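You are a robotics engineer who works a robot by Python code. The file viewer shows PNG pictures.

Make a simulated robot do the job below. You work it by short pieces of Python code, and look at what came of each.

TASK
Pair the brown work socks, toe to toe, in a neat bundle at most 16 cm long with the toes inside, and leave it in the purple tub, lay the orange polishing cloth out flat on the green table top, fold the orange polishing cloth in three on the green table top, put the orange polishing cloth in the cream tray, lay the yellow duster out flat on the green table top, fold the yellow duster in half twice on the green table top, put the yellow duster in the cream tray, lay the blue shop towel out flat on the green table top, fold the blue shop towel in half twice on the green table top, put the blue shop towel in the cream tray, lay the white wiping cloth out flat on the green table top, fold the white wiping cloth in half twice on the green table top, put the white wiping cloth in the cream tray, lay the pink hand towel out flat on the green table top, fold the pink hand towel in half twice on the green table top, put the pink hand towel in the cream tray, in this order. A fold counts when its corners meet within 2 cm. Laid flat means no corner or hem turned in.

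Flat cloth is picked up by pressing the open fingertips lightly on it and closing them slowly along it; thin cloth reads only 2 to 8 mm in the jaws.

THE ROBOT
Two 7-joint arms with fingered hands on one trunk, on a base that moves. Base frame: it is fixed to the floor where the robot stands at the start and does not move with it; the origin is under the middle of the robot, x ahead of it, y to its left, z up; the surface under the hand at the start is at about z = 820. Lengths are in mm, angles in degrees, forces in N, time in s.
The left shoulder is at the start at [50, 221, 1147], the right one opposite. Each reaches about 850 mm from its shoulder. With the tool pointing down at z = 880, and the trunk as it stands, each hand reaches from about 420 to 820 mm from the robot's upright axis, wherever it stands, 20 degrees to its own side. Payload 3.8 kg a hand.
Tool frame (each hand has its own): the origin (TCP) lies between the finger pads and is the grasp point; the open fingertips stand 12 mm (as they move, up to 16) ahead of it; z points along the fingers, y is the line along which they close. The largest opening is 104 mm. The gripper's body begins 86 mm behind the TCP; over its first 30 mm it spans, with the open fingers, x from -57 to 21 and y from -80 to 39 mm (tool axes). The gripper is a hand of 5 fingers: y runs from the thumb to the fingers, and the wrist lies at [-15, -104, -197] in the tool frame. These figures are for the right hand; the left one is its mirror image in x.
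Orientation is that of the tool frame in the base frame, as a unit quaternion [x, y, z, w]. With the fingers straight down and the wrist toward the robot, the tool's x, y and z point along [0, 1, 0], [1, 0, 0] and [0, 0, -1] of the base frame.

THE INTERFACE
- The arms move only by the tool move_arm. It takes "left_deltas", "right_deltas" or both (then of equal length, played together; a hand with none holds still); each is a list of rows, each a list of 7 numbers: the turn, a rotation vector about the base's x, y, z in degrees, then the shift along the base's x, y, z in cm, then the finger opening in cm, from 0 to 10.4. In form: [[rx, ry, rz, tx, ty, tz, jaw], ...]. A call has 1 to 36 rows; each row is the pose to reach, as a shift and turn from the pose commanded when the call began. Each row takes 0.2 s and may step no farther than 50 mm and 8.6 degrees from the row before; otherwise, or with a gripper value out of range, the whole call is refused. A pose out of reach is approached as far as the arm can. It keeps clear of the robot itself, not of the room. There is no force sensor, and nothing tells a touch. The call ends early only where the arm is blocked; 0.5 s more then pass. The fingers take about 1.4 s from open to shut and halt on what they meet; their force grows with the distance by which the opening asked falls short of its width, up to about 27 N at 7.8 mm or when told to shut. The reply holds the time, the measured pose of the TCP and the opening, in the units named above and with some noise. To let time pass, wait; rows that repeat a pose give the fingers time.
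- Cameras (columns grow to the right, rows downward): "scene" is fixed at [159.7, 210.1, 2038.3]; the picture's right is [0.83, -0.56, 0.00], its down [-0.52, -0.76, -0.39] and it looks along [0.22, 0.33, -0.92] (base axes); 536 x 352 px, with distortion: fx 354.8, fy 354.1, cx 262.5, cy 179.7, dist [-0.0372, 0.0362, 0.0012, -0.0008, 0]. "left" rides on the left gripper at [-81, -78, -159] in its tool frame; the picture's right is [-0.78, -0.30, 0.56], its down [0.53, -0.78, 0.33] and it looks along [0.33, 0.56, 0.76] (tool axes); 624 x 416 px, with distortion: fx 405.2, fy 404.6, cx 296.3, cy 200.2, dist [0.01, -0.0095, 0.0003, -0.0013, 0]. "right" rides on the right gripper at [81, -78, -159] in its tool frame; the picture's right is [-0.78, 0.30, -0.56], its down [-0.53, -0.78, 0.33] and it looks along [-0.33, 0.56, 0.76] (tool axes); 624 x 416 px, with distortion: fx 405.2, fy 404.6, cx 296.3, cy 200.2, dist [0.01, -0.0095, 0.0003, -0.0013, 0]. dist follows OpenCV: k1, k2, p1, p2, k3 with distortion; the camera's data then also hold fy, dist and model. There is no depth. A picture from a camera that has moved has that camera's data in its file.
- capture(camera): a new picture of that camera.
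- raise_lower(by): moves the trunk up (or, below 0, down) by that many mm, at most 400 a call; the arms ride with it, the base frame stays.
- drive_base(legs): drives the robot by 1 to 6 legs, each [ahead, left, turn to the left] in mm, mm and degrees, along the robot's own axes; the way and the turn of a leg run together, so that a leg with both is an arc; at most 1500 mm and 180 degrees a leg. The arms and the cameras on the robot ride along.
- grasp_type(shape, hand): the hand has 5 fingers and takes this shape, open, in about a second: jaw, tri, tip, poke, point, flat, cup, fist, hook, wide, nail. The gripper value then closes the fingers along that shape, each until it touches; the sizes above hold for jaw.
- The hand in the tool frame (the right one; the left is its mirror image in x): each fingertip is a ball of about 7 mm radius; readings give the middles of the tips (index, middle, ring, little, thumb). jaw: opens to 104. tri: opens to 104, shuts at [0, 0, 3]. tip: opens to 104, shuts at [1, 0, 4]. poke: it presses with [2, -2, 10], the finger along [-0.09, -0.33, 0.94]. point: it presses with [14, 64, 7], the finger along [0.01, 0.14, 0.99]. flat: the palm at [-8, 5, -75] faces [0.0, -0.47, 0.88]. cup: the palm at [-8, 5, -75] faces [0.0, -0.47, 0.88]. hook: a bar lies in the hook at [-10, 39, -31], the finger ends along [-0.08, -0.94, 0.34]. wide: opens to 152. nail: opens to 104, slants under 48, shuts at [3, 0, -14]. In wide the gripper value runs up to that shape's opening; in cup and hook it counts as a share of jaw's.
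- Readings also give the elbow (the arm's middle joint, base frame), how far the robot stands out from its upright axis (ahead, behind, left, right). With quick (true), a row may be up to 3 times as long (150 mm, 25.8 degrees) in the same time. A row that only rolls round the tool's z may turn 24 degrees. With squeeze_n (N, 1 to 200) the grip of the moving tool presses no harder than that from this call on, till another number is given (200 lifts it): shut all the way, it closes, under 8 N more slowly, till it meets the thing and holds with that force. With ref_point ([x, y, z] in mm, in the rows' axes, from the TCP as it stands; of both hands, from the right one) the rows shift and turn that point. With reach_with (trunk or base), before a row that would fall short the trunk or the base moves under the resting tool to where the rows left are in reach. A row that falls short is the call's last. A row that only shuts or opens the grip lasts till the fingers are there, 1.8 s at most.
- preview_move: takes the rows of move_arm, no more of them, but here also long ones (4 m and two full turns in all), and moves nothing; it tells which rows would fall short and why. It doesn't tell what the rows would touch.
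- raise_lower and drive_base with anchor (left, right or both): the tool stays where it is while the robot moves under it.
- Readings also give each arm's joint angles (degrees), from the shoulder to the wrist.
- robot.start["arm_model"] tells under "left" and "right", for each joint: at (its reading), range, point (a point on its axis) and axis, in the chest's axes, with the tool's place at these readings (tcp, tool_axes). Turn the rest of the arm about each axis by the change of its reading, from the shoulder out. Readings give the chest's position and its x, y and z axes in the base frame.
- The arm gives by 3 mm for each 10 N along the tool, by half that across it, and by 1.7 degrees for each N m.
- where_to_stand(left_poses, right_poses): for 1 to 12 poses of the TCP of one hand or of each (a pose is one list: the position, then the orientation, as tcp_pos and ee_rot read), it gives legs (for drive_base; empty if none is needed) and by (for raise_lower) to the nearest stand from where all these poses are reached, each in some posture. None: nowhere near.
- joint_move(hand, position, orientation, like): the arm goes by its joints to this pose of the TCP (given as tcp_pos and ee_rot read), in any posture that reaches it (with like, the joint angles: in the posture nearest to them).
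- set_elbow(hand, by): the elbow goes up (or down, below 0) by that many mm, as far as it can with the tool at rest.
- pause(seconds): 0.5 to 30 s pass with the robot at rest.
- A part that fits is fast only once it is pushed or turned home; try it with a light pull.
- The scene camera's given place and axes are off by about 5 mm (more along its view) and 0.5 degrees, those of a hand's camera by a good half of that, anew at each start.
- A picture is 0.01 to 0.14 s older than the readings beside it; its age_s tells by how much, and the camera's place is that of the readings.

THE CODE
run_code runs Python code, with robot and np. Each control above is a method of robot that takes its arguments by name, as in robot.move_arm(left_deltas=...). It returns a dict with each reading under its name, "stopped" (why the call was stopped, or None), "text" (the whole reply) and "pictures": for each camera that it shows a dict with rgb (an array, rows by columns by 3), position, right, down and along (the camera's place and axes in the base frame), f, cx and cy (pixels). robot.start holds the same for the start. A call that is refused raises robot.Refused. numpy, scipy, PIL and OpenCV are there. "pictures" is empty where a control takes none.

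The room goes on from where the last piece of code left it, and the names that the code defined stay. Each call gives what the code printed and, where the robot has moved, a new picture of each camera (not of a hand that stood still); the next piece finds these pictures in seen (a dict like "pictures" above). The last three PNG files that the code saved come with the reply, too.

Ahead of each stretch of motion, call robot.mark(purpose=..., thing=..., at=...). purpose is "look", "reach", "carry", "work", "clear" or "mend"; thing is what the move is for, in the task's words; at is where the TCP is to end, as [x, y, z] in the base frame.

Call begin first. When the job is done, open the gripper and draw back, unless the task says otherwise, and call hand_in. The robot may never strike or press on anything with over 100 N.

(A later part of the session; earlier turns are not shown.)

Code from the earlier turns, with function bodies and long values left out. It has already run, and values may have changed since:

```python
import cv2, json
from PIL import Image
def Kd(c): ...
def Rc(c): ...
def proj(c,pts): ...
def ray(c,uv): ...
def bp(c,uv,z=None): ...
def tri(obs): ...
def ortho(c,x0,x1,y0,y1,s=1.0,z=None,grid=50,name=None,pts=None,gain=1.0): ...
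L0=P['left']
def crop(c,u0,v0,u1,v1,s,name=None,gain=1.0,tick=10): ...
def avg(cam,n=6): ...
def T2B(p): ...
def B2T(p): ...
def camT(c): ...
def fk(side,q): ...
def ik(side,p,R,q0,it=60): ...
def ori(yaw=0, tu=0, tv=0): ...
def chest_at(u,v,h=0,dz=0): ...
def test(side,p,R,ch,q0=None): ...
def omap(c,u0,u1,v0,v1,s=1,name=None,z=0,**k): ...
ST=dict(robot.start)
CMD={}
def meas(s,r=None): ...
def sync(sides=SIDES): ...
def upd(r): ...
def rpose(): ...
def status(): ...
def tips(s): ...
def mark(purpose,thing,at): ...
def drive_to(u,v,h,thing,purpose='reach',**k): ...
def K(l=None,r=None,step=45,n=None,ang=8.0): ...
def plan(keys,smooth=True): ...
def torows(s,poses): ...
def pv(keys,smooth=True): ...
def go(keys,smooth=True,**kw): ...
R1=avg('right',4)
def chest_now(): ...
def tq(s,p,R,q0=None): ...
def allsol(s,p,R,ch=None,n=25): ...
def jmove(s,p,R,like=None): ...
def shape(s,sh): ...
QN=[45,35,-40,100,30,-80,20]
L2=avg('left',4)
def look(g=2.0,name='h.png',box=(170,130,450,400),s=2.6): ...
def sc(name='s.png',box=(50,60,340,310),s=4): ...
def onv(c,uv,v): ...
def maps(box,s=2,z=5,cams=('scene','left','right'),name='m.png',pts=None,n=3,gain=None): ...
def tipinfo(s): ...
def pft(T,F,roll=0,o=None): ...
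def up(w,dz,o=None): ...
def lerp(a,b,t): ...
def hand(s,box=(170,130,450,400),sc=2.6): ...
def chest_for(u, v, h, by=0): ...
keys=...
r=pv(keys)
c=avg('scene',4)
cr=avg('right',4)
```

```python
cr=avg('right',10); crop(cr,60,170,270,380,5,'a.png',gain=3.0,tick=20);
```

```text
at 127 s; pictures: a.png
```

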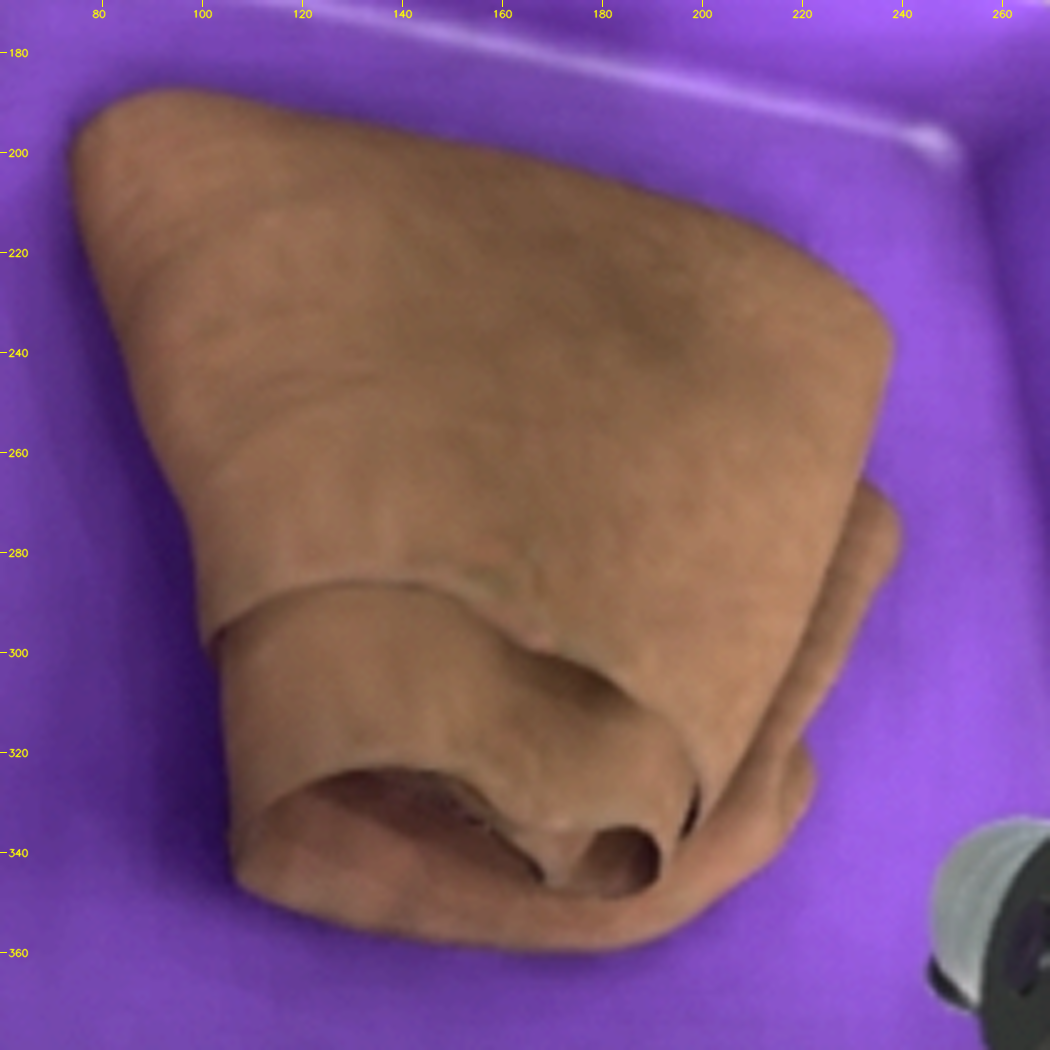

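```python
def handcam(s,p,R):
    sg=1 if s=='right' else -1
    c=dict(R1 if s=='right' else L2)
    c['position']=np.array(p)+R@np.array([81*sg,-78,-159.])
    c['right']=R@np.array([-.7758,.2956*sg,-.5575*sg]);c['down']=R@np.array([-.5352*sg,-.7763,.3332]);c['along']=R@np.array([-.3342*sg,.5569,.7604])
    return c
HM=np.array([(624,230),(525,165),(430,118),(385,125),(300,165),(280,215),(300,245),(345,255),(310,320),(245,330),(235,416),(624,416)])
def vis(s,p,R,pts):
    uv=proj(handcam(s,p,R),pts); out=[]
    for u,v in uv:
        uu=u if s=='right' else 592.6-u
        out.append(bool(0<u<623 and 0<v<415 and cv2.pointPolygonTest(HM.astype(np.float32),(float(uu),float(v)),False)<0))
    return np.array(out)
def bestview(s,box,cands):
    g=np.array([(u,v,10) for u in np.linspace(box[0],box[1],7) for v in np.linspace(box[2],box[3],7)])
    res=sorted([(-vis(s,p,ori(*o),g).mean(),p[2],p,o) for p,o in cands])
    return [(round(-a,2),p,o) for a,_,p,o in res[:12]]
cands=[((u,v,z),(y,tu,tv)) for u in (820,860,900,940) for v in (40,80,120,160) for z in (100,140,180) for y in (0,20,-20) for tu,tv in ((0,0),)]
for x in bestview('right',(730,895,35,240),cands): print(x)
```

```text
(np.float64(0.98), (860, 40, 140), (0, 0, 0))
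(np.float64(0.98), (820, 40, 180), (-20, 0, 0))
(np.float64(0.98), (860, 40, 180), (0, 0, 0))
(np.float64(0.98), (900, 40, 180), (20, 0, 0))
(np.float64(0.96), (820, 40, 140), (-20, 0, 0))
(np.float64(0.96), (940, 40, 140), (20, 0, 0))
(np.float64(0.96), (820, 80, 180), (-20, 0, 0))
(np.float64(0.96), (900, 80, 180), (20, 0, 0))
(np.float64(0.96), (940, 40, 180), (20, 0, 0))
(np.float64(0.94), (820, 40, 100), (-20, 0, 0))
(np.float64(0.94), (860, 40, 100), (-20, 0, 0))
(np.float64(0.94), (860, 40, 100), (0, 0, 0))
at 127 s; pictures: none, as the robot has not moved
```

```python
mark('reach','orange polishing cloth',(850,50,145))
keys=[K(r=((850,50,145),ori(0,0,0),45),step=40)]
r=pv(keys); go(keys); status()
cr=avg('right',6); O1=cr
omap(cr,690,940,0,280,4,'a.png',gain=2.0,z=8,grid=25);
```

```text
rows 9 | every row is in reach
right fingertips at the last pose, as now bent (base frame): [[645.0, 545.0, 962.0], [662.0, 543.0, 962.0], [677.0, 541.0, 966.0], [694.0, 540.0, 978.0], [640.0, 470.0, 963.0]]
t 128.8 robot uvh [ 437.8 -258.     0. ] chest [ 438. -270.  414.] pitch 3.5 out [522.0, 383.0, 578.0, 473.0]
left [118.6 195.4 160.3] err [-2.8 -0.2 -2. ] 0.3 open 58.5 jaw q [ 65.  86. -71. 124.  56. -57.  49.] elb [ -71. -182.  396.]
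right [848.9  48.9 145.3] err [-1.1 -1.1  0.3] 0.2 open 44.5 jaw q [-37.  34.  49. 139.  57. -77.   0.] elb [ 839. -363.  222.]
at 129 s; pictures: scene, right, a.png
```

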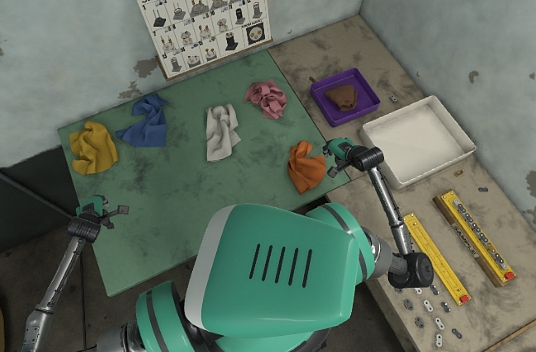

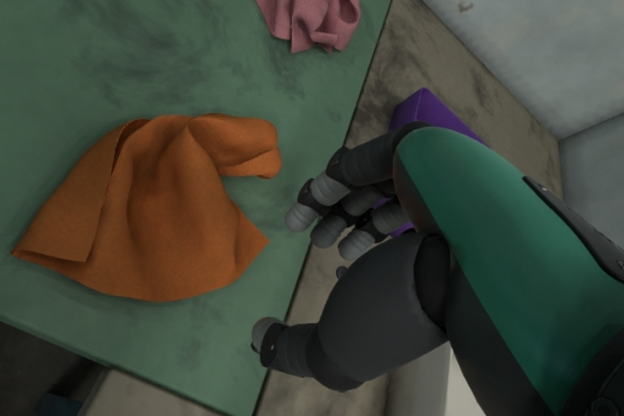

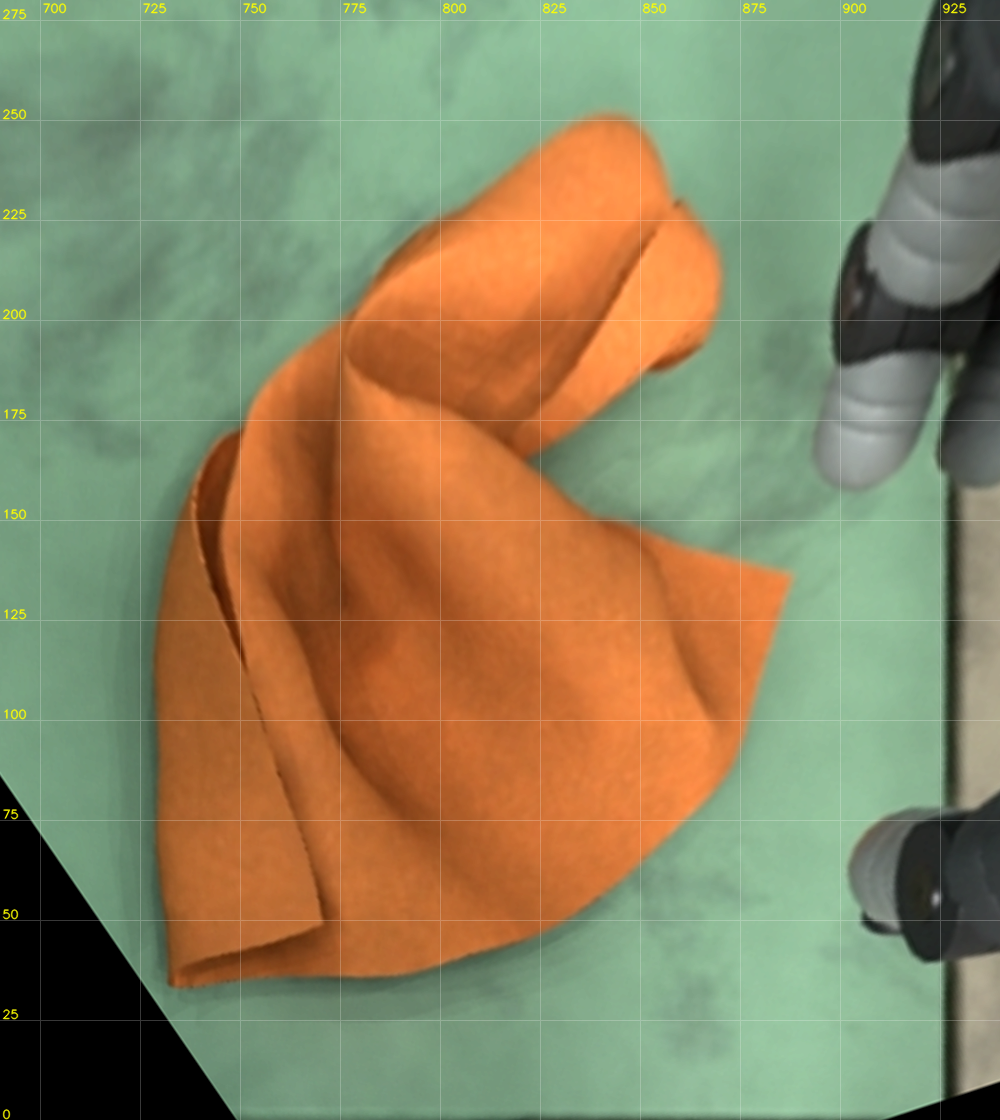

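```python
print('C2',tri([(camT(O1),(87,262)),(camT(L0),(307.5,141))]),'C1',tri([(camT(O1),(268,242)),(camT(L0),(249,117))]))
print(bp(camT(O1),[(268,242)],2),bp(camT(O1),[(87,262)],5))
print(tq('left',(749,60,14),ori(-28),QN),tq('left',(749,60,14),ori(-60),QN),tq('right',(866,125,12),ori(27)))
pv([K(l=((450,100,130),ori(-20),30),r=((900,130,120),ori(20))),K(l=((749,60,60),ori(-28)),r=((920,140,100),ori(27))),K(l=((749,60,14),)),K(l=((690,45,60),ori(-60))),K(l=((650,40,40),ori(-80)),r=((866,125,12),ori(27)))]);
```

```text
C2 (array([772.32975594,  43.3323002 ,  22.25366584]), [2.3, 2.3]) C1 (array([889.5470699 , 135.212397  ,   2.47068286]), [1.8, 1.8])
[[889.80147055 137.55746414   2.        ]] [[772.1449278   50.16635813   5.        ]]
(array([ 44., -22., -85.,  67.,   6., -74.,  63.]), np.float64(15.4), np.float64(1.2), array([354., -60., 216.])) (array([ 48., -16., -83.,  71.,  26., -59.,  27.]), np.float64(0.0), np.float64(0.0), array([327., -38., 220.])) (array([-20.,  44.,  23., 104.,  69., -62., -38.]), np.float64(0.0), np.float64(0.0), array([ 869., -285.,  214.]))
rows 27 | left hand would fall short: row 18, 19 (row 18: the arm would meet the robot's body; short by 17.0 mm and 0.0 degrees; another posture of the arm reaches the last pose; with reach_with the robot looks for a place from which the rows are in reach)
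left fingertips at the last pose, as now bent (base frame): [[483.0, 521.0, 855.0], [482.0, 538.0, 855.0], [483.0, 555.0, 859.0], [484.0, 570.0, 871.0], [408.0, 525.0, 856.0]]
right fingertips at the last pose, as now bent (base frame): [[656.0, 606.0, 829.0], [672.0, 612.0, 829.0], [687.0, 617.0, 833.0], [702.0, 624.0, 845.0], [682.0, 551.0, 830.0]]
at 129 s; pictures: scene
```

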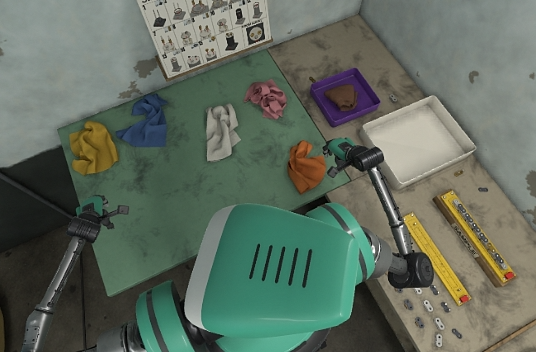

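```python
mark('reach','orange polishing cloth',(880,125,70))
shape('right','tip'); shape('left','tip')
keys=[K(l=((400,120,150),ori(-25),50),r=((870,90,120),ori(15),50),step=45),K(l=((660,20,110),ori(-50),32),r=((885,125,75),ori(27),30),step=40)]
r=pv(keys)
if 'every row' in r['text']:
    go(keys); status(); print(ST['left_fingertips'],ST['right_fingertips'])
    O2=avg('left',6);O3=avg('right',6)
```

```text
rows 15 | every row is in reach
left fingertips at the last pose, as now bent (base frame): [[501.0, 534.0, 926.0], [444.0, 510.0, 976.0], [433.0, 522.0, 981.0], [425.0, 531.0, 989.0], [403.0, 473.0, 927.0]]
right fingertips at the last pose, as now bent (base frame): [[672.0, 632.0, 894.0], [700.0, 576.0, 943.0], [716.0, 579.0, 951.0], [727.0, 581.0, 958.0], [710.0, 520.0, 894.0]]
t 134.7 robot uvh [ 437.9 -258.     0. ] chest [ 437. -270.  413.] pitch 3.6 out [432.0, 383.0, 354.0, 559.0]
left [658.9  20.8 108.3] err [-1.1  0.8 -1.7] 0.4 open 32.8 tip q [ 66.   0. -90. 108.  32. -77.  57.] elb [244.  27. 275.]
right [884.3 122.4  75.7] err [-0.7 -2.6  0.7] 0.3 open 30.4 tip q [-23.  49.  31. 108.  76. -68. -35.] elb [ 894. -285.  238.]
[[-0.4, 22.1, 3.8], [9.2, -4.1, -46.5], [25.7, -7.4, -55.3], [35.9, -7.7, -61.9], [-0.3, -22.6, 3.2]] [[0.1, 19.8, 3.9], [-9.3, -3.6, -48.7], [-24.6, -7.6, -55.2], [-36.1, -8.7, -62.4], [0.6, -21.4, 1.8]]
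at 135 s; pictures: scene, right, left
```

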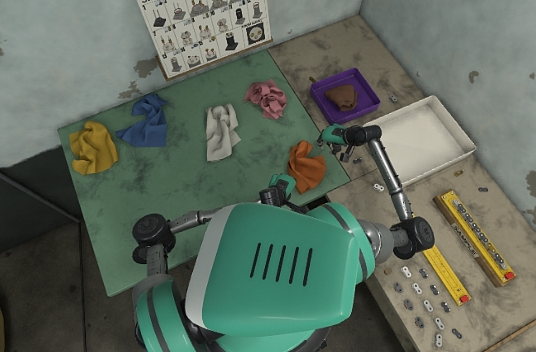

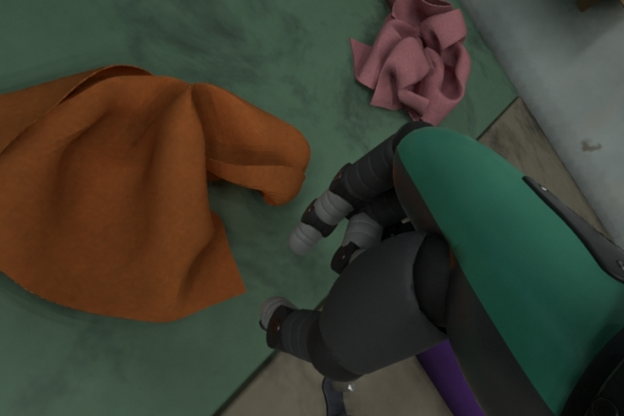

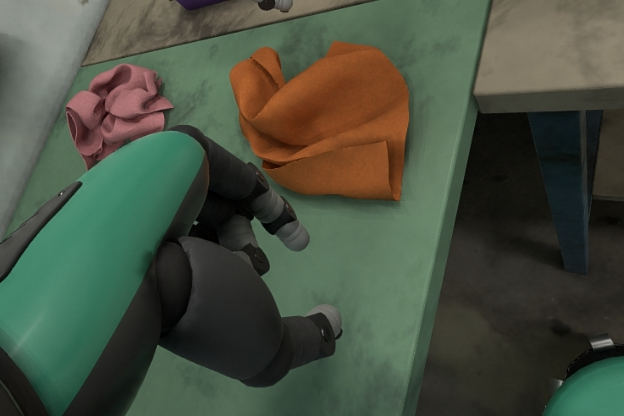

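```python
crop(O2,220,30,430,215,5,'a.png',gain=1.9,tick=10);crop(O3,0,50,330,340,3.2,'b.png',gain=1.9,tick=20)
print('C2',tri([(camT(O1),(87,262)),(camT(O2),(386.5,140.5))]),'C1',tri([(camT(O1),(268,242)),(camT(O2),(334,41.5)),(camT(O3),(245,290))]))
print('fold',tri([(camT(O1),(12,253)),(camT(O2),(401,198))]))
```

```text
C2 (array([772.86060482,  44.95682583,  18.27588216]), [1.9, 1.9]) C1 (array([889.66952543, 137.93476454,   0.21430778]), [0.9, 2.3, 2.2])
fold (array([734.14744583,  32.49973776,   1.23046472]), [3.3, 3.3])
at 135 s; pictures: a.png, b.png
```

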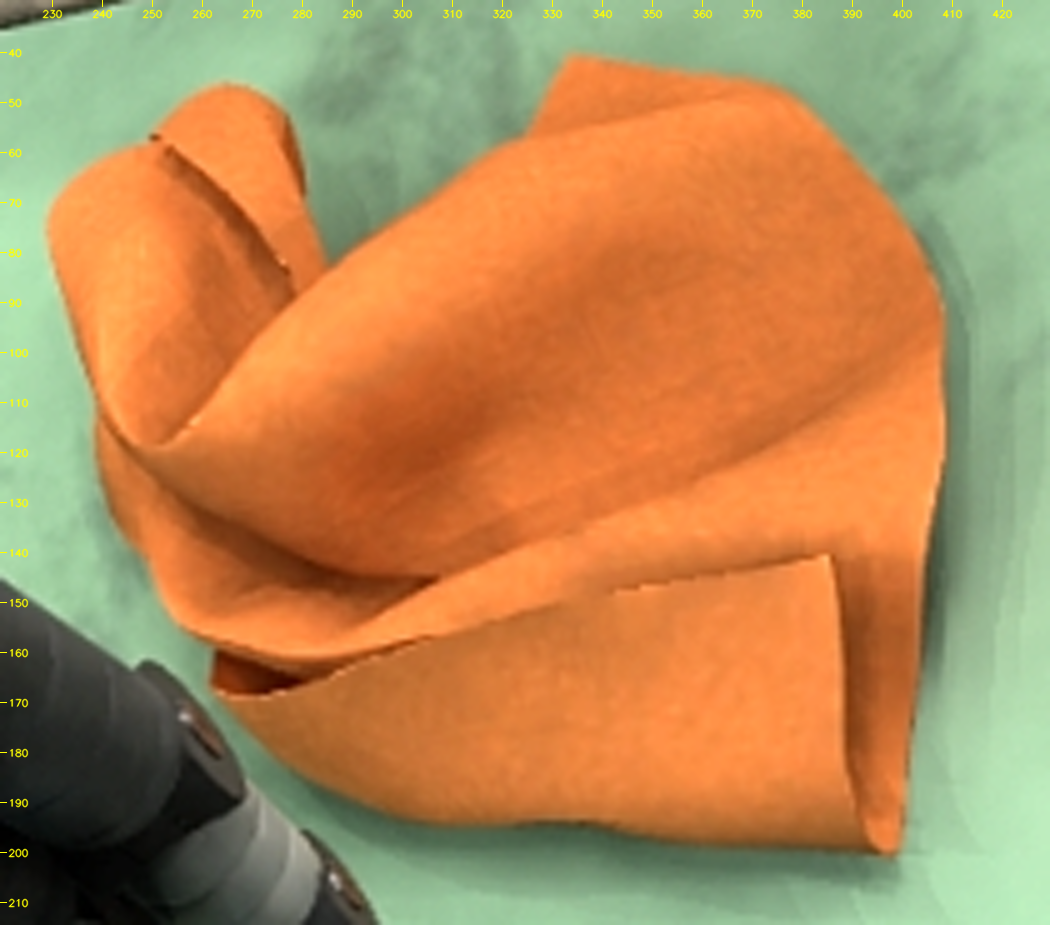

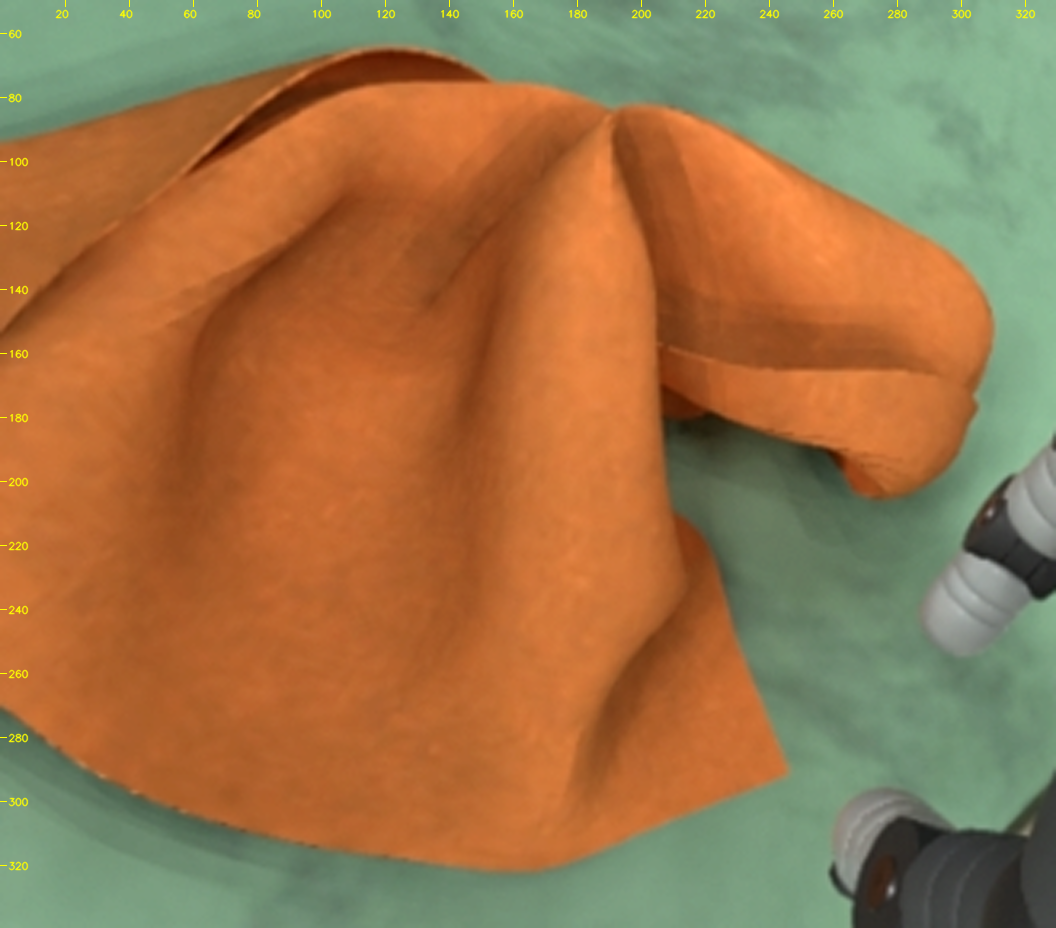

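```python
def tipinfo(s): print(s,'open',ST[s+'_opening'],'err',(meas(s)[0]-CMD[s][0]).round(1),'tool',np.array(ST[s+'_fingertips'])[[0,4]].tolist(),'F,T',tips(s)[[0,4]].round(1).tolist())
TL=np.array((731,52,25.));FL0=np.array((787,61,15.));FL1=np.array((766,58,15.));FL2=np.array((749,55,21.))
wl=pft(TL,FL0); wr=pft((875.6,109.5,7.2),(859,141.5,7.2))
mark('reach','orange polishing cloth',wr[0])
keys=[K(l=up(wl,35),r=up(wr,25),step=30),K(l=up(wl,6),r=up(wr,6),step=12),K(l=wl,r=wr,step=6)]
r=pv(keys+[K(l=pft(TL,FL1)),K(l=pft(TL,FL2))])
if 'every row' in r['text']:
    go(keys); tipinfo('left');tipinfo('right'); look()
```

```text
rows 11 | left hand would fall short: row 6, 7, 8, 9, 10 (row 6: the arm would meet the robot's body; short by 11.0 mm and 0.0 degrees; another posture of the arm reaches the last pose; with reach_with the robot looks for a place from which the rows are in reach)
left fingertips at the last pose, as now bent (base frame): [[558.0, 528.0, 838.0], [541.0, 536.0, 892.0], [540.0, 552.0, 901.0], [539.0, 563.0, 908.0], [514.0, 526.0, 847.0]]
right fingertips at the last pose, as now bent (base frame): [[666.0, 599.0, 828.0], [684.0, 578.0, 879.0], [700.0, 580.0, 886.0], [710.0, 582.0, 893.0], [680.0, 560.0, 829.0]]
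at 135 s; pictures: scene
```

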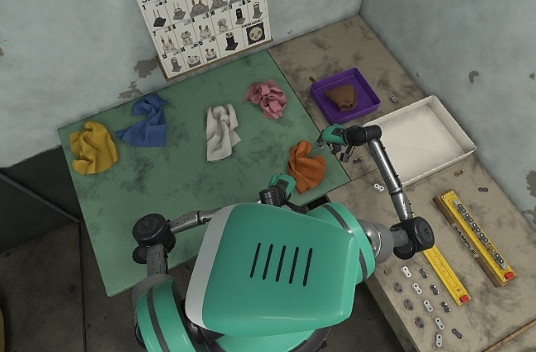

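```python
def ok(keys):
    out=plan(keys); n=len(next(iter(out.values()))); idx=np.unique(np.linspace(0,n-1,min(n,36)).round().astype(int))
    r=robot.preview_move(**{s+'_deltas':torows(s,[out[s][i] for i in idx]) for s in out})
    t=[l[:170] for l in r['text'].split('\n') if 'fingertips' not in l]
    good='every row' in r['text']
    if not good: print(t)
    return good
for roll in (-12,12,-20,20):
    wl=pft(TL,FL0,roll); print(roll,wl[1][:,2].round(2),ok([K(l=up(wl,35),r=up(wr,25),step=30),K(l=up(wl,6),r=up(wr,6),step=12),K(l=wl,r=wr,step=6),K(l=pft(TL,FL1,roll)),K(l=pft(TL,FL2,roll))]))
```

```text
['left hand would fall short: row 5, 6, 7, 8, 9, 10 (row 5: joint 2 at its end (1 is at the shoulder); short by 4.0 mm and 2.0 degrees; another posture of the arm reaches t']
-12 [-0.11 -0.23 -0.97] False
["left hand would fall short: row 5, 6, 7, 8, 9, 10 (row 5: the arm would meet the robot's body; short by 4.0 mm and 2.0 degrees; another posture of the arm reaches the las"]
12 [-0.18  0.18 -0.97] False
['left hand would fall short: row 5, 6, 7, 8, 9, 10 (row 5: joint 2 at its end (1 is at the shoulder); short by 3.0 mm and 2.0 degrees; another posture of the arm reaches t']
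-20 [-0.09 -0.36 -0.93] False
["left hand would fall short: row 5, 6, 7, 8, 9, 10 (row 5: the arm would meet the robot's body; short by 9.0 mm and 6.0 degrees; another posture of the arm reaches the las"]
20 [-0.2   0.31 -0.93] False
at 135 s; pictures: scene
```

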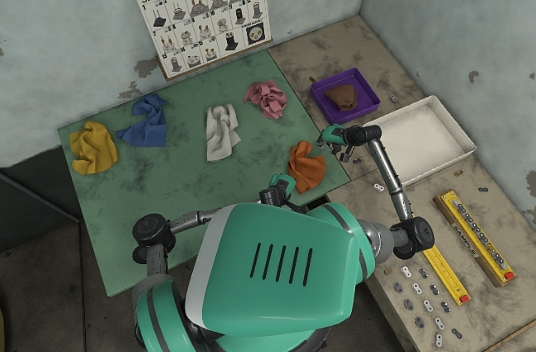

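```python
wl=pft(TL,FL0)
for st in [(438,-258,0,80),(430,-290,-15,80),(425,-300,-20,80)]: print(st,test('left',wl[0],wl[1],chest_for(*st),ST['left_joint angles']),test('right',wr[0],wr[1],chest_for(*st),ST['right_joint angles']))
drive_to(425,-295,-18,'orange polishing cloth',anchor='both'); status()
mark('reach','orange polishing cloth',wr[0])
keys=[K(l=up(wl,35),r=up(wr,25),step=30),K(l=up(wl,6),r=up(wr,6),step=12),K(l=wl,r=wr,step=6)]
if ok(keys+[K(l=pft(TL,FL1)),K(l=pft(TL,FL2))]):
    go(keys); tipinfo('left');tipinfo('right'); look()
```

```text
(438, -258, 0, 80) (array([ 60., -22., -87.,  55.,  56., -58.,  -1.]), np.float64(35.7), np.float64(2.9), array([354., -13., 268.])) (array([-19.,  42.,  24., 103.,  71., -63., -41.]), np.float64(0.0), np.float64(0.0), array([ 862., -288.,  206.]))
(430, -290, -15, 80) (array([ 64.,  -9., -84.,  63.,  56., -58.,   7.]), np.float64(0.0), np.float64(0.0), array([361.,  14., 274.])) (array([ 20.,  46., -17.,  85.,  72., -60., -41.]), np.float64(0.0), np.float64(0.0), array([ 872., -290.,  219.]))
(425, -300, -20, 80) (array([ 65.,  -4., -83.,  65.,  56., -58.,   9.]), np.float64(0.0), np.float64(0.0), array([360.,  24., 274.])) (array([ 31.,  40., -25.,  77.,  71., -62., -44.]), np.float64(0.0), np.float64(0.0), array([ 854., -286.,  217.]))
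t 137.8 robot uvh [ 430.2 -292.1  -18. ] chest [ 423. -305.  414.] pitch 3.5 out [600.0, 380.0, 363.0, 488.0]
left [659.4  20.3 108.5] err [0. 0. 0.] 0.0 open 33.7 tip q [ 65.  16. -85. 112.  31. -80.  62.] elb [255.  59. 279.]
right [884.6 125.5  76. ] err [0. 0. 0.] 0.0 open 27.2 tip q [ 30.  44. -17.  85.  69. -71. -38.] elb [ 868. -277.  229.]
left open 44.7 err [-1.7 -0.7  0.4] tool [[0.0, 28.8, 3.7], [0.2, -30.3, 3.0]] F,T [[785.4, 60.4, 16.0], [727.8, 51.3, 25.6]]
right open 21.3 err [ 0.2 -0.7  1.8] tool [[-0.8, 18.8, 5.0], [0.0, -18.8, 1.9]] F,T [[859.6, 141.9, 8.1], [876.2, 108.0, 10.2]]
at 140 s; pictures: scene, right, left, h.png
```

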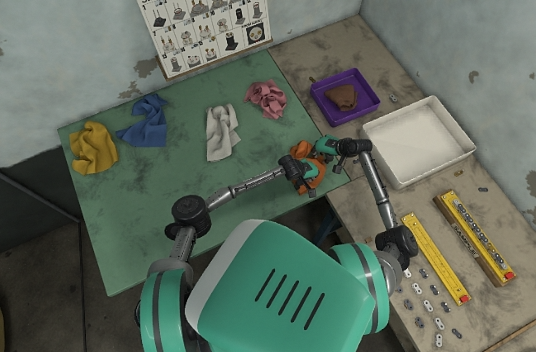

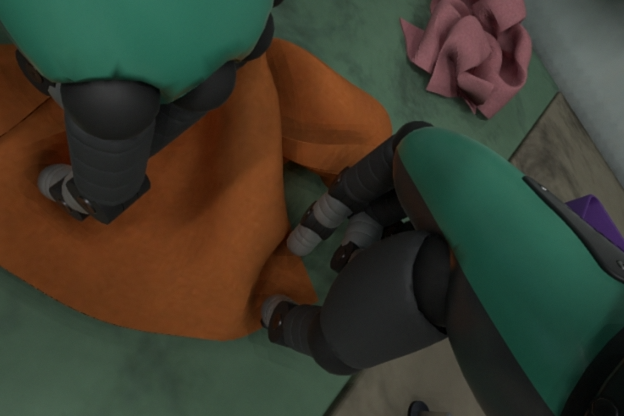

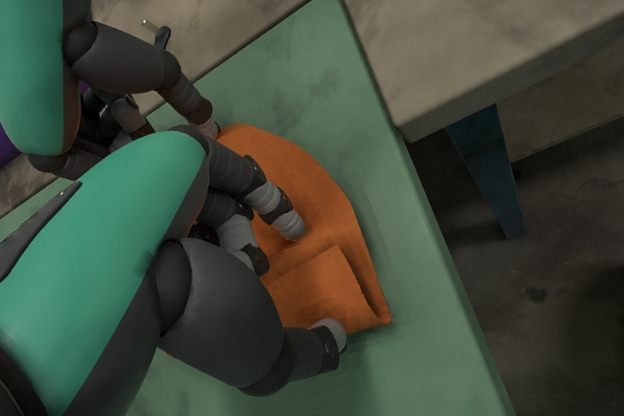

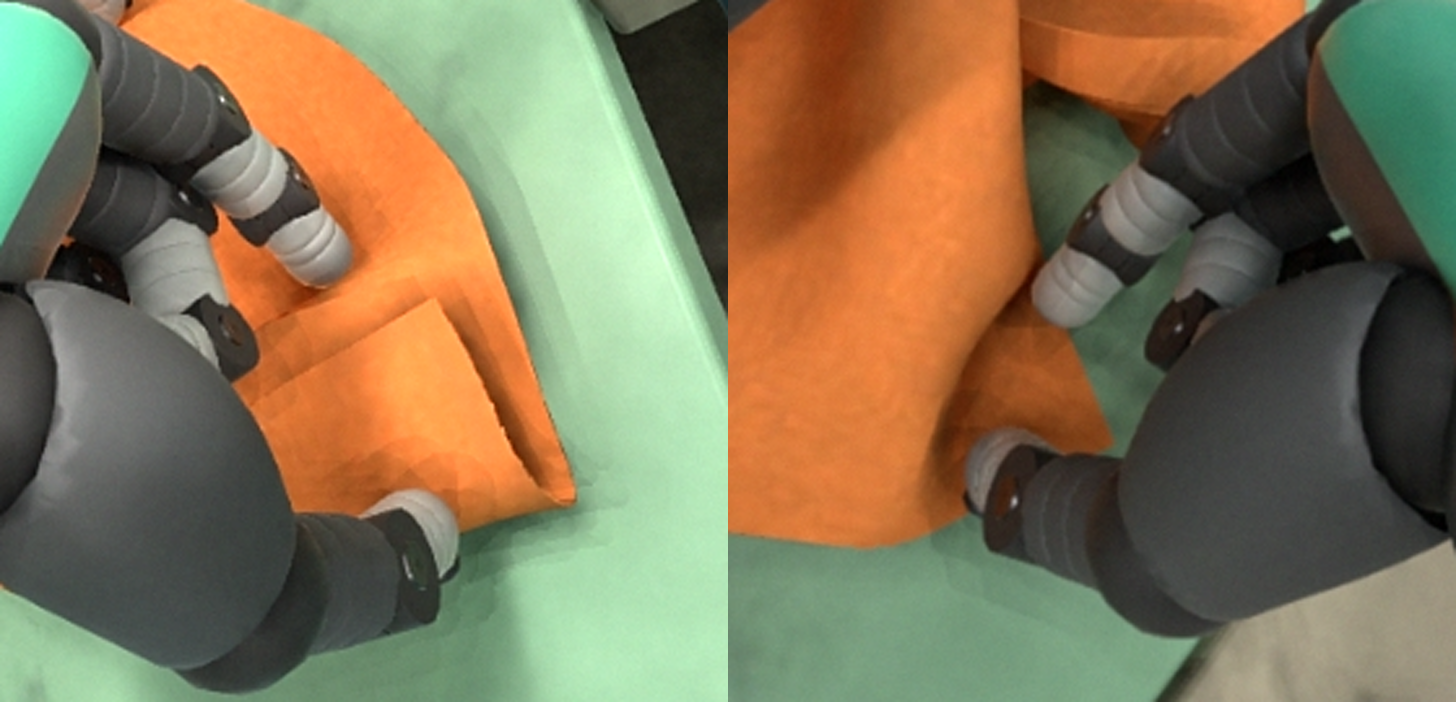

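```python
wr=pft((875.6,109.5,5.6),(859,141.5,7.9))
go([K(l=pft(TL,(778,59,17.5)),r=wr,n=2),K(l=pft(TL,(770,58,17.5)),n=2)]); tipinfo('left');tipinfo('right'); look(name='h0.png')
go([K(r=up(wr,-0.3,0),n=7),K(r=(None,),n=2)],squeeze_n=8); tipinfo('right'); look()
```

```text
left open 28.1 err [-2.3  1.4  0.6] tool [[-1.5, 19.1, 3.5], [0.6, -20.3, 2.1]] F,T [[767.1, 57.8, 18.9], [728.6, 54.0, 26.5]]
right open 20.3 err [0.9 0.7 3.8] tool [[-0.8, 18.8, 5.0], [-0.3, -20.9, 3.3]] F,T [[860.3, 143.3, 10.9], [878.0, 107.8, 8.9]]
right open 0.0 err [0.6 0.3 3.3] tool [[1.4, 5.0, 3.9], [-0.5, -3.7, 3.0]] F,T [[864.4, 129.7, 9.9], [870.1, 122.8, 9.9]]
at 147 s; pictures: scene, right, left, h0.png, h.png
```

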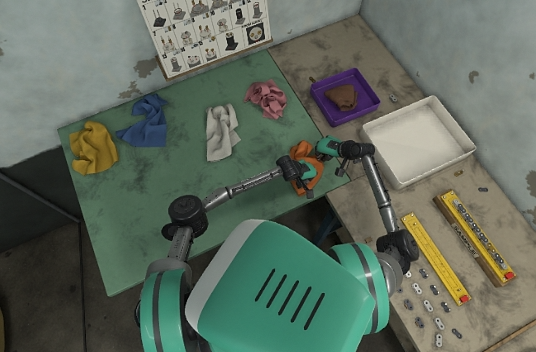

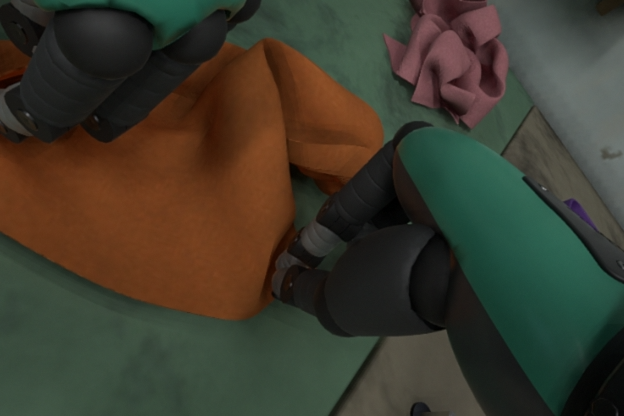

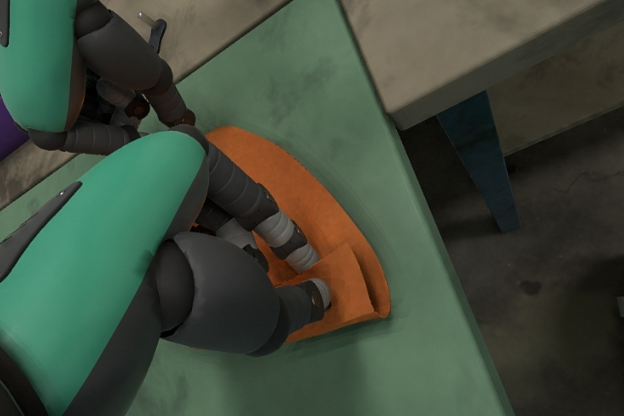

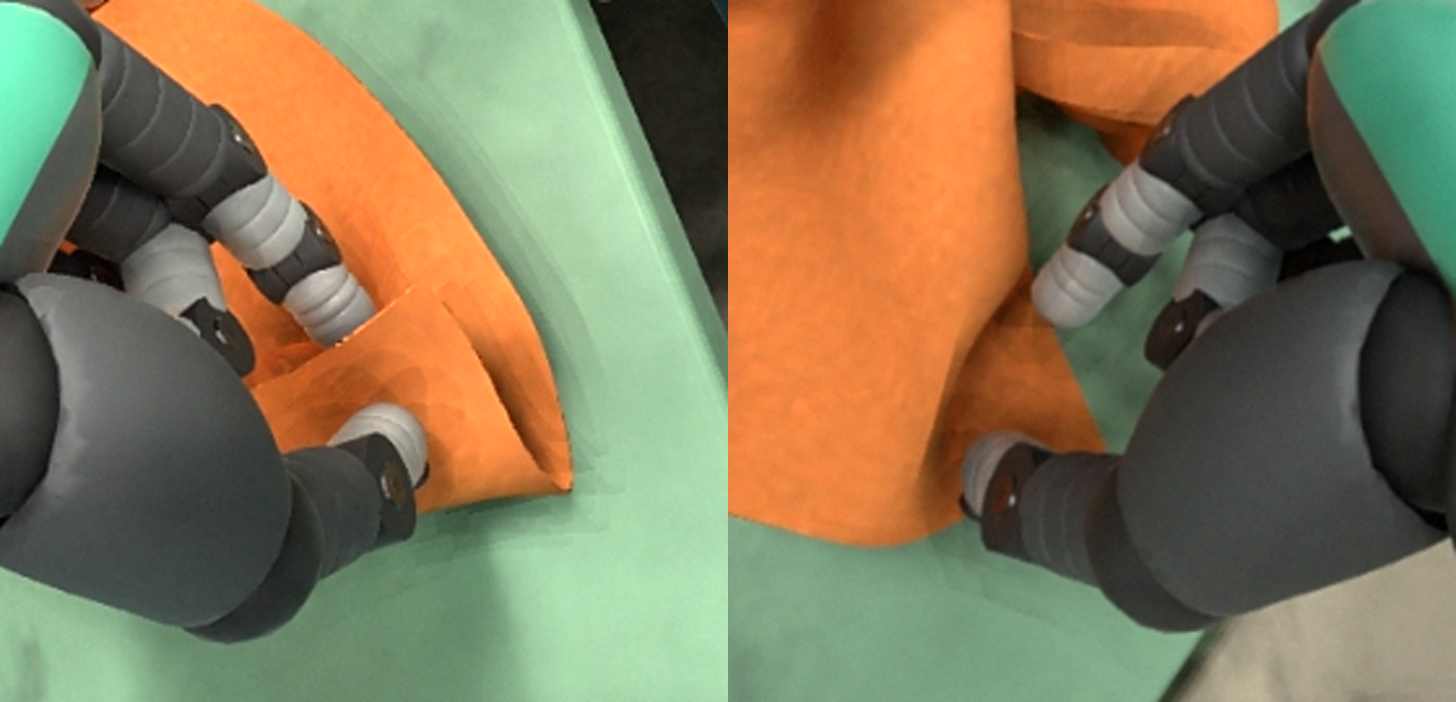

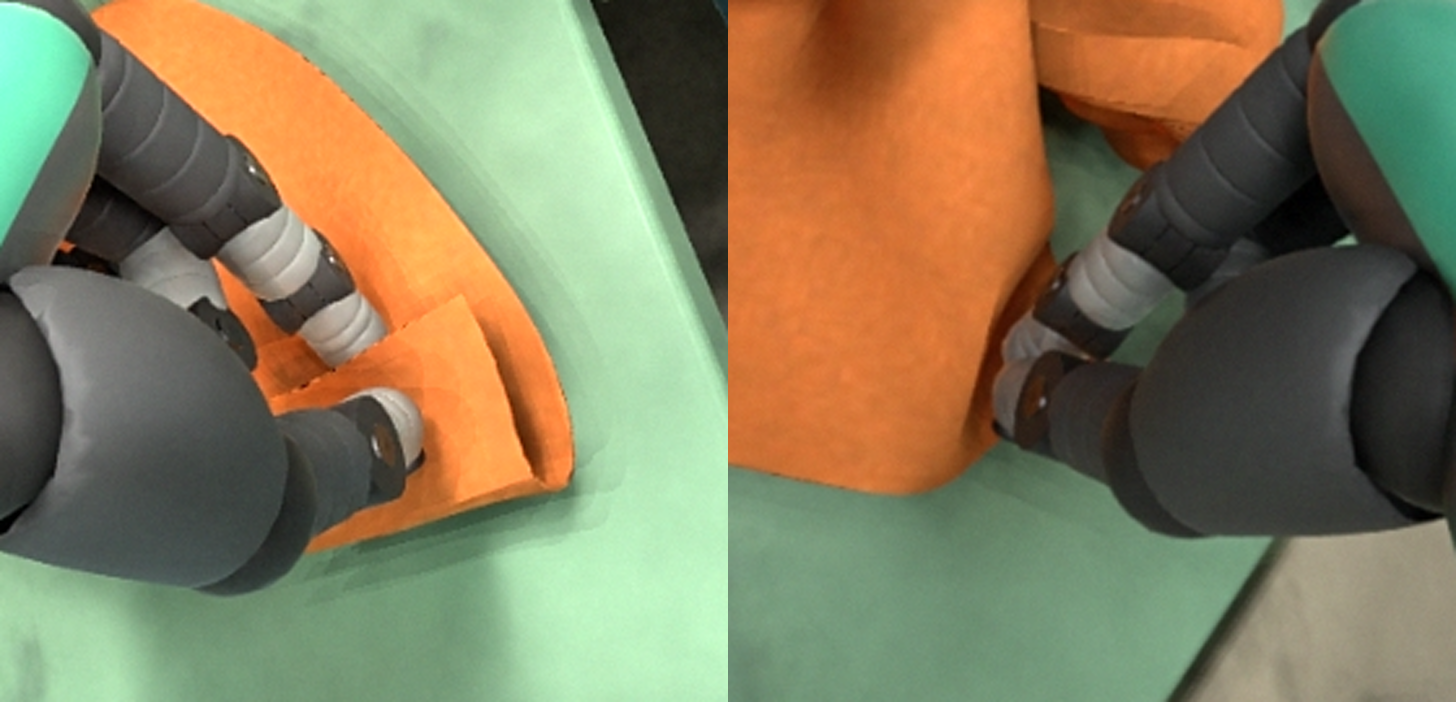

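```python
upd(robot.capture(camera='left')); tipinfo('left'); tipinfo('right'); print(CMD['left'][2])
a=crop(avg('right',6),230,200,350,330,6,gain=2.6,tick=0); b=crop(avg('left',6),130,80,250,210,6,gain=2.6,tick=0)
Image.fromarray(np.hstack([a,b])).save('h.png')
```

```text
left open 4.5 err [-2.1  1.7  0.5] tool [[-1.7, 9.6, 4.0], [-1.4, -10.4, 4.1]] F,T [[758.0, 56.5, 19.8], [738.4, 53.8, 22.9]]
right open 0.0 err [0.6 0.3 3.3] tool [[1.4, 5.0, 3.9], [-0.5, -3.7, 3.0]] F,T [[864.4, 129.7, 9.9], [870.1, 122.8, 9.9]]
27.16528351698765
at 154 s; pictures: h.png
```

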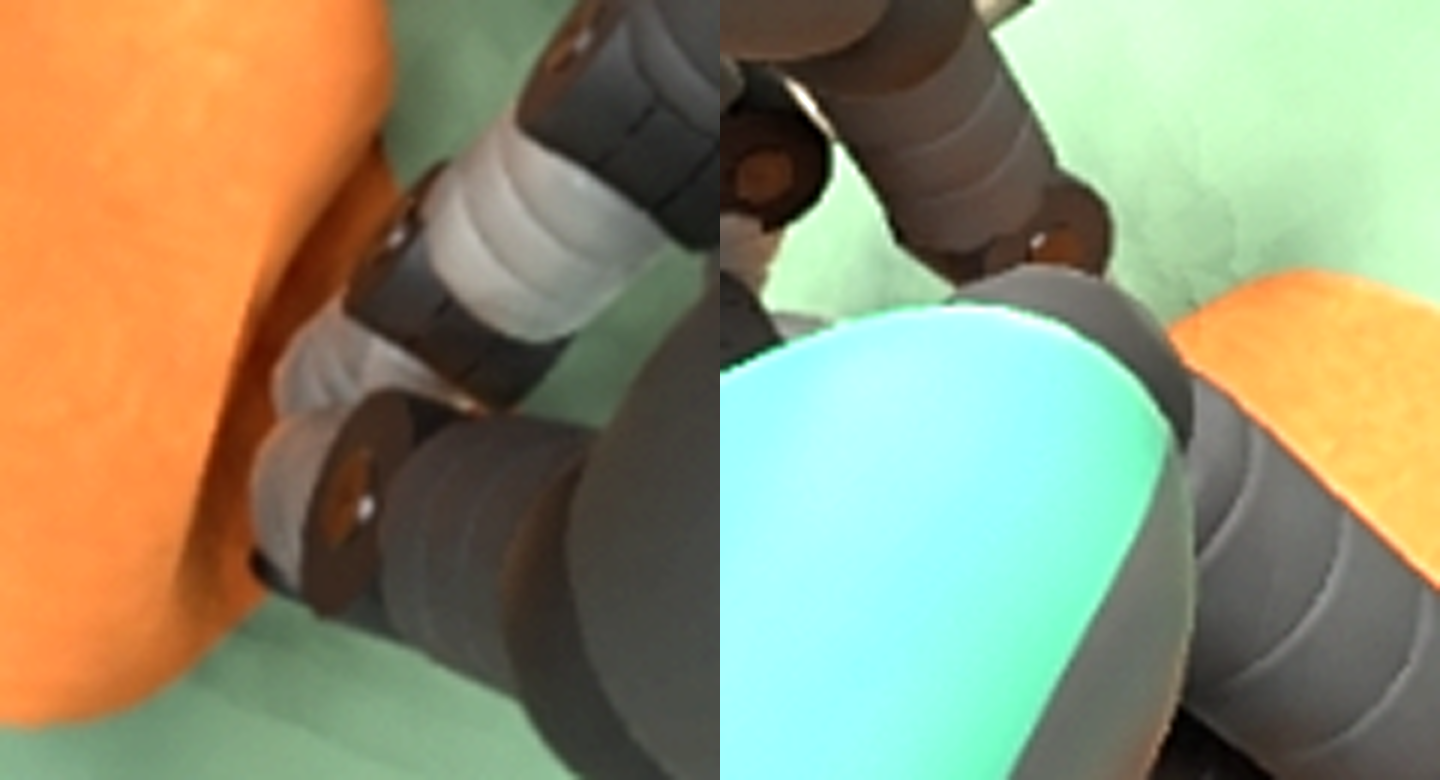

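```python
mark('mend','orange polishing cloth',(872,122,40))
pl,Rl,_=CMD['left']
go([K(l=(pl,None,0),r=((867,125.5,20),ori(27),4),n=3),K(l=(pl+[-6,0,22],),r=((874,122,40),ori(27),34),n=3)],squeeze_n=8); tipinfo('left'); tipinfo('right')
look(box=(150,150,430,400))
cr=avg('right',4); omap(cr,780,940,50,210,5,'a.png',gain=2.0,z=2,grid=25);
```

```text
left open 0.0 err [-1.8  0.1  1.3] tool [[-3.1, 6.2, 5.3], [-0.8, -7.3, 3.8]] F,T [[748.9, 53.0, 41.9], [735.6, 53.2, 45.5]]
right open 28.9 err [ 0.4 -1.   0.5] tool [[-0.1, 24.0, 4.2], [0.4, -23.6, 3.5]] F,T [[863.5, 142.4, 36.2], [884.8, 99.8, 37.1]]
at 156 s; pictures: scene, right, left, h.png, a.png
```

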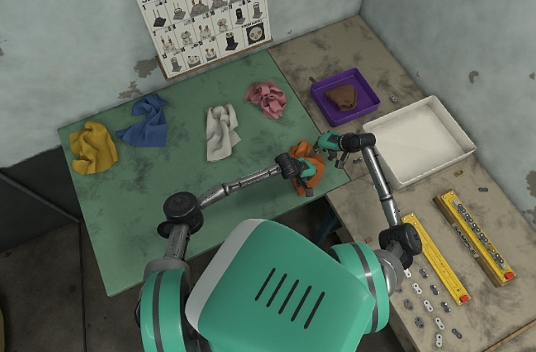

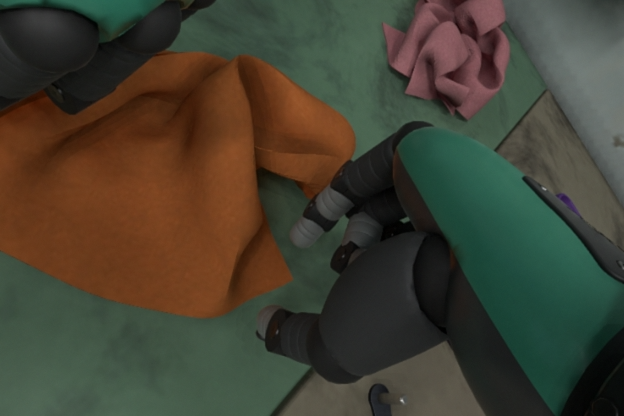

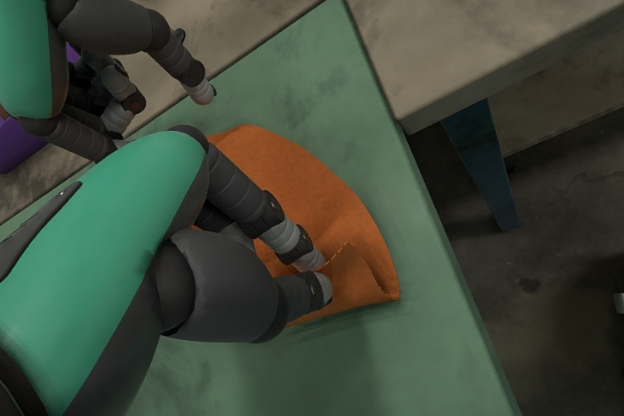

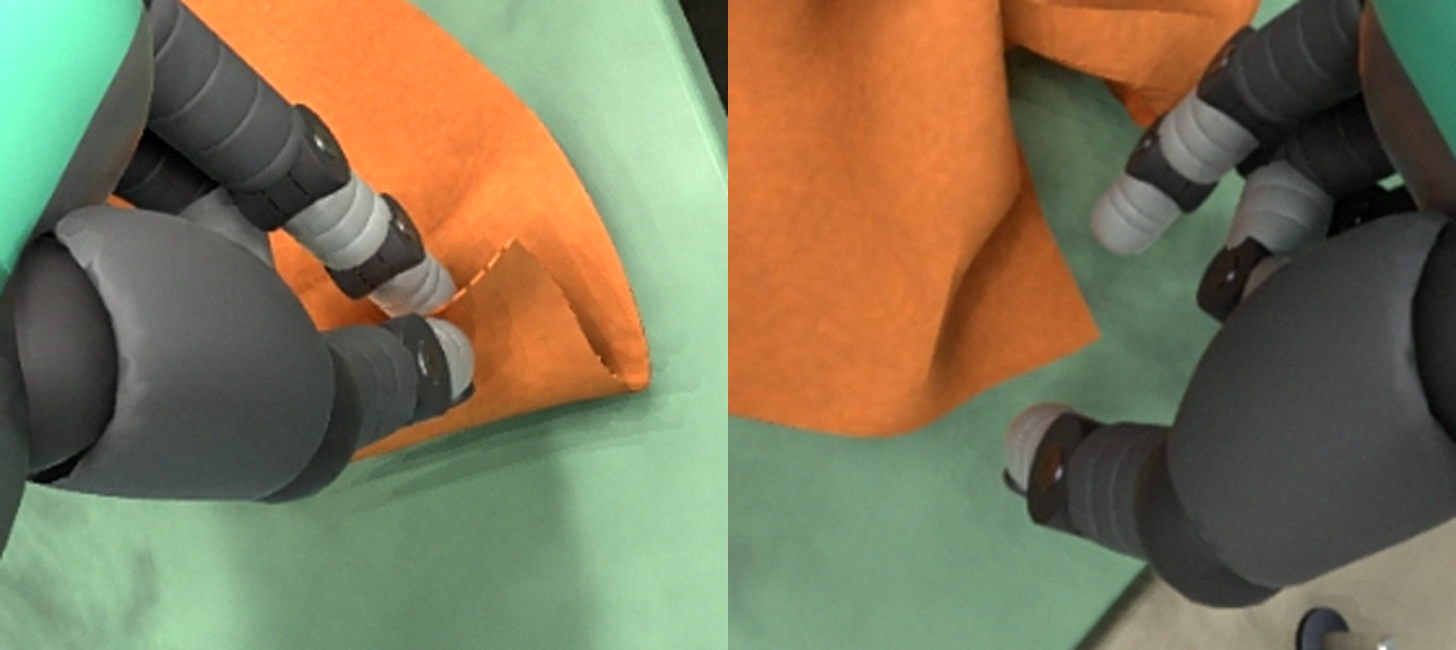

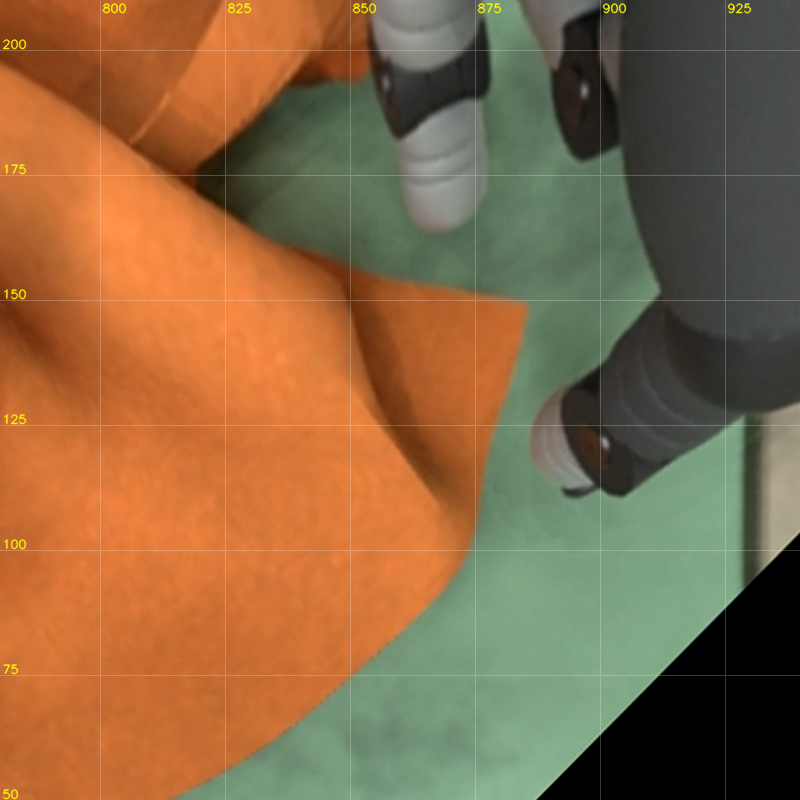

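```python
wr=pft((874.6,121,7.2),(855.5,151.5,7.2))
mark('mend','orange polishing cloth',wr[0])
go([K(r=up(wr,6),step=12),K(r=wr,step=6)]); tipinfo('right'); a=hand('right',(200,170,380,370),3)
go([K(r=up(wr,0,10),n=5)]); tipinfo('right'); b=hand('right',(200,170,380,370),3)
go([K(r=up(wr,0,0),n=4),K(r=(None,),n=1)]); tipinfo('right'); c=hand('right',(200,170,380,370),3)
Image.fromarray(np.hstack([a,b,c])).save('h.png')
```

```text
right open 20.3 err [1.2 0.7 1. ] tool [[0.7, 13.7, 2.9], [1.0, -16.5, 1.7]] F,T [[858.4, 148.1, 9.3], [874.2, 122.3, 9.6]]
right open 11.7 err [ 0.1 -0.4  1.2] tool [[1.1, 9.5, 2.8], [1.4, -8.7, 2.4]] F,T [[859.2, 143.3, 9.5], [868.5, 127.7, 9.3]]
right open 0.1 err [-0.4 -0.2  1.7] tool [[1.9, 6.5, 3.8], [0.3, -6.6, 2.7]] F,T [[859.6, 140.6, 8.9], [867.9, 130.3, 9.6]]
at 161 s; pictures: scene, right, h.png
```

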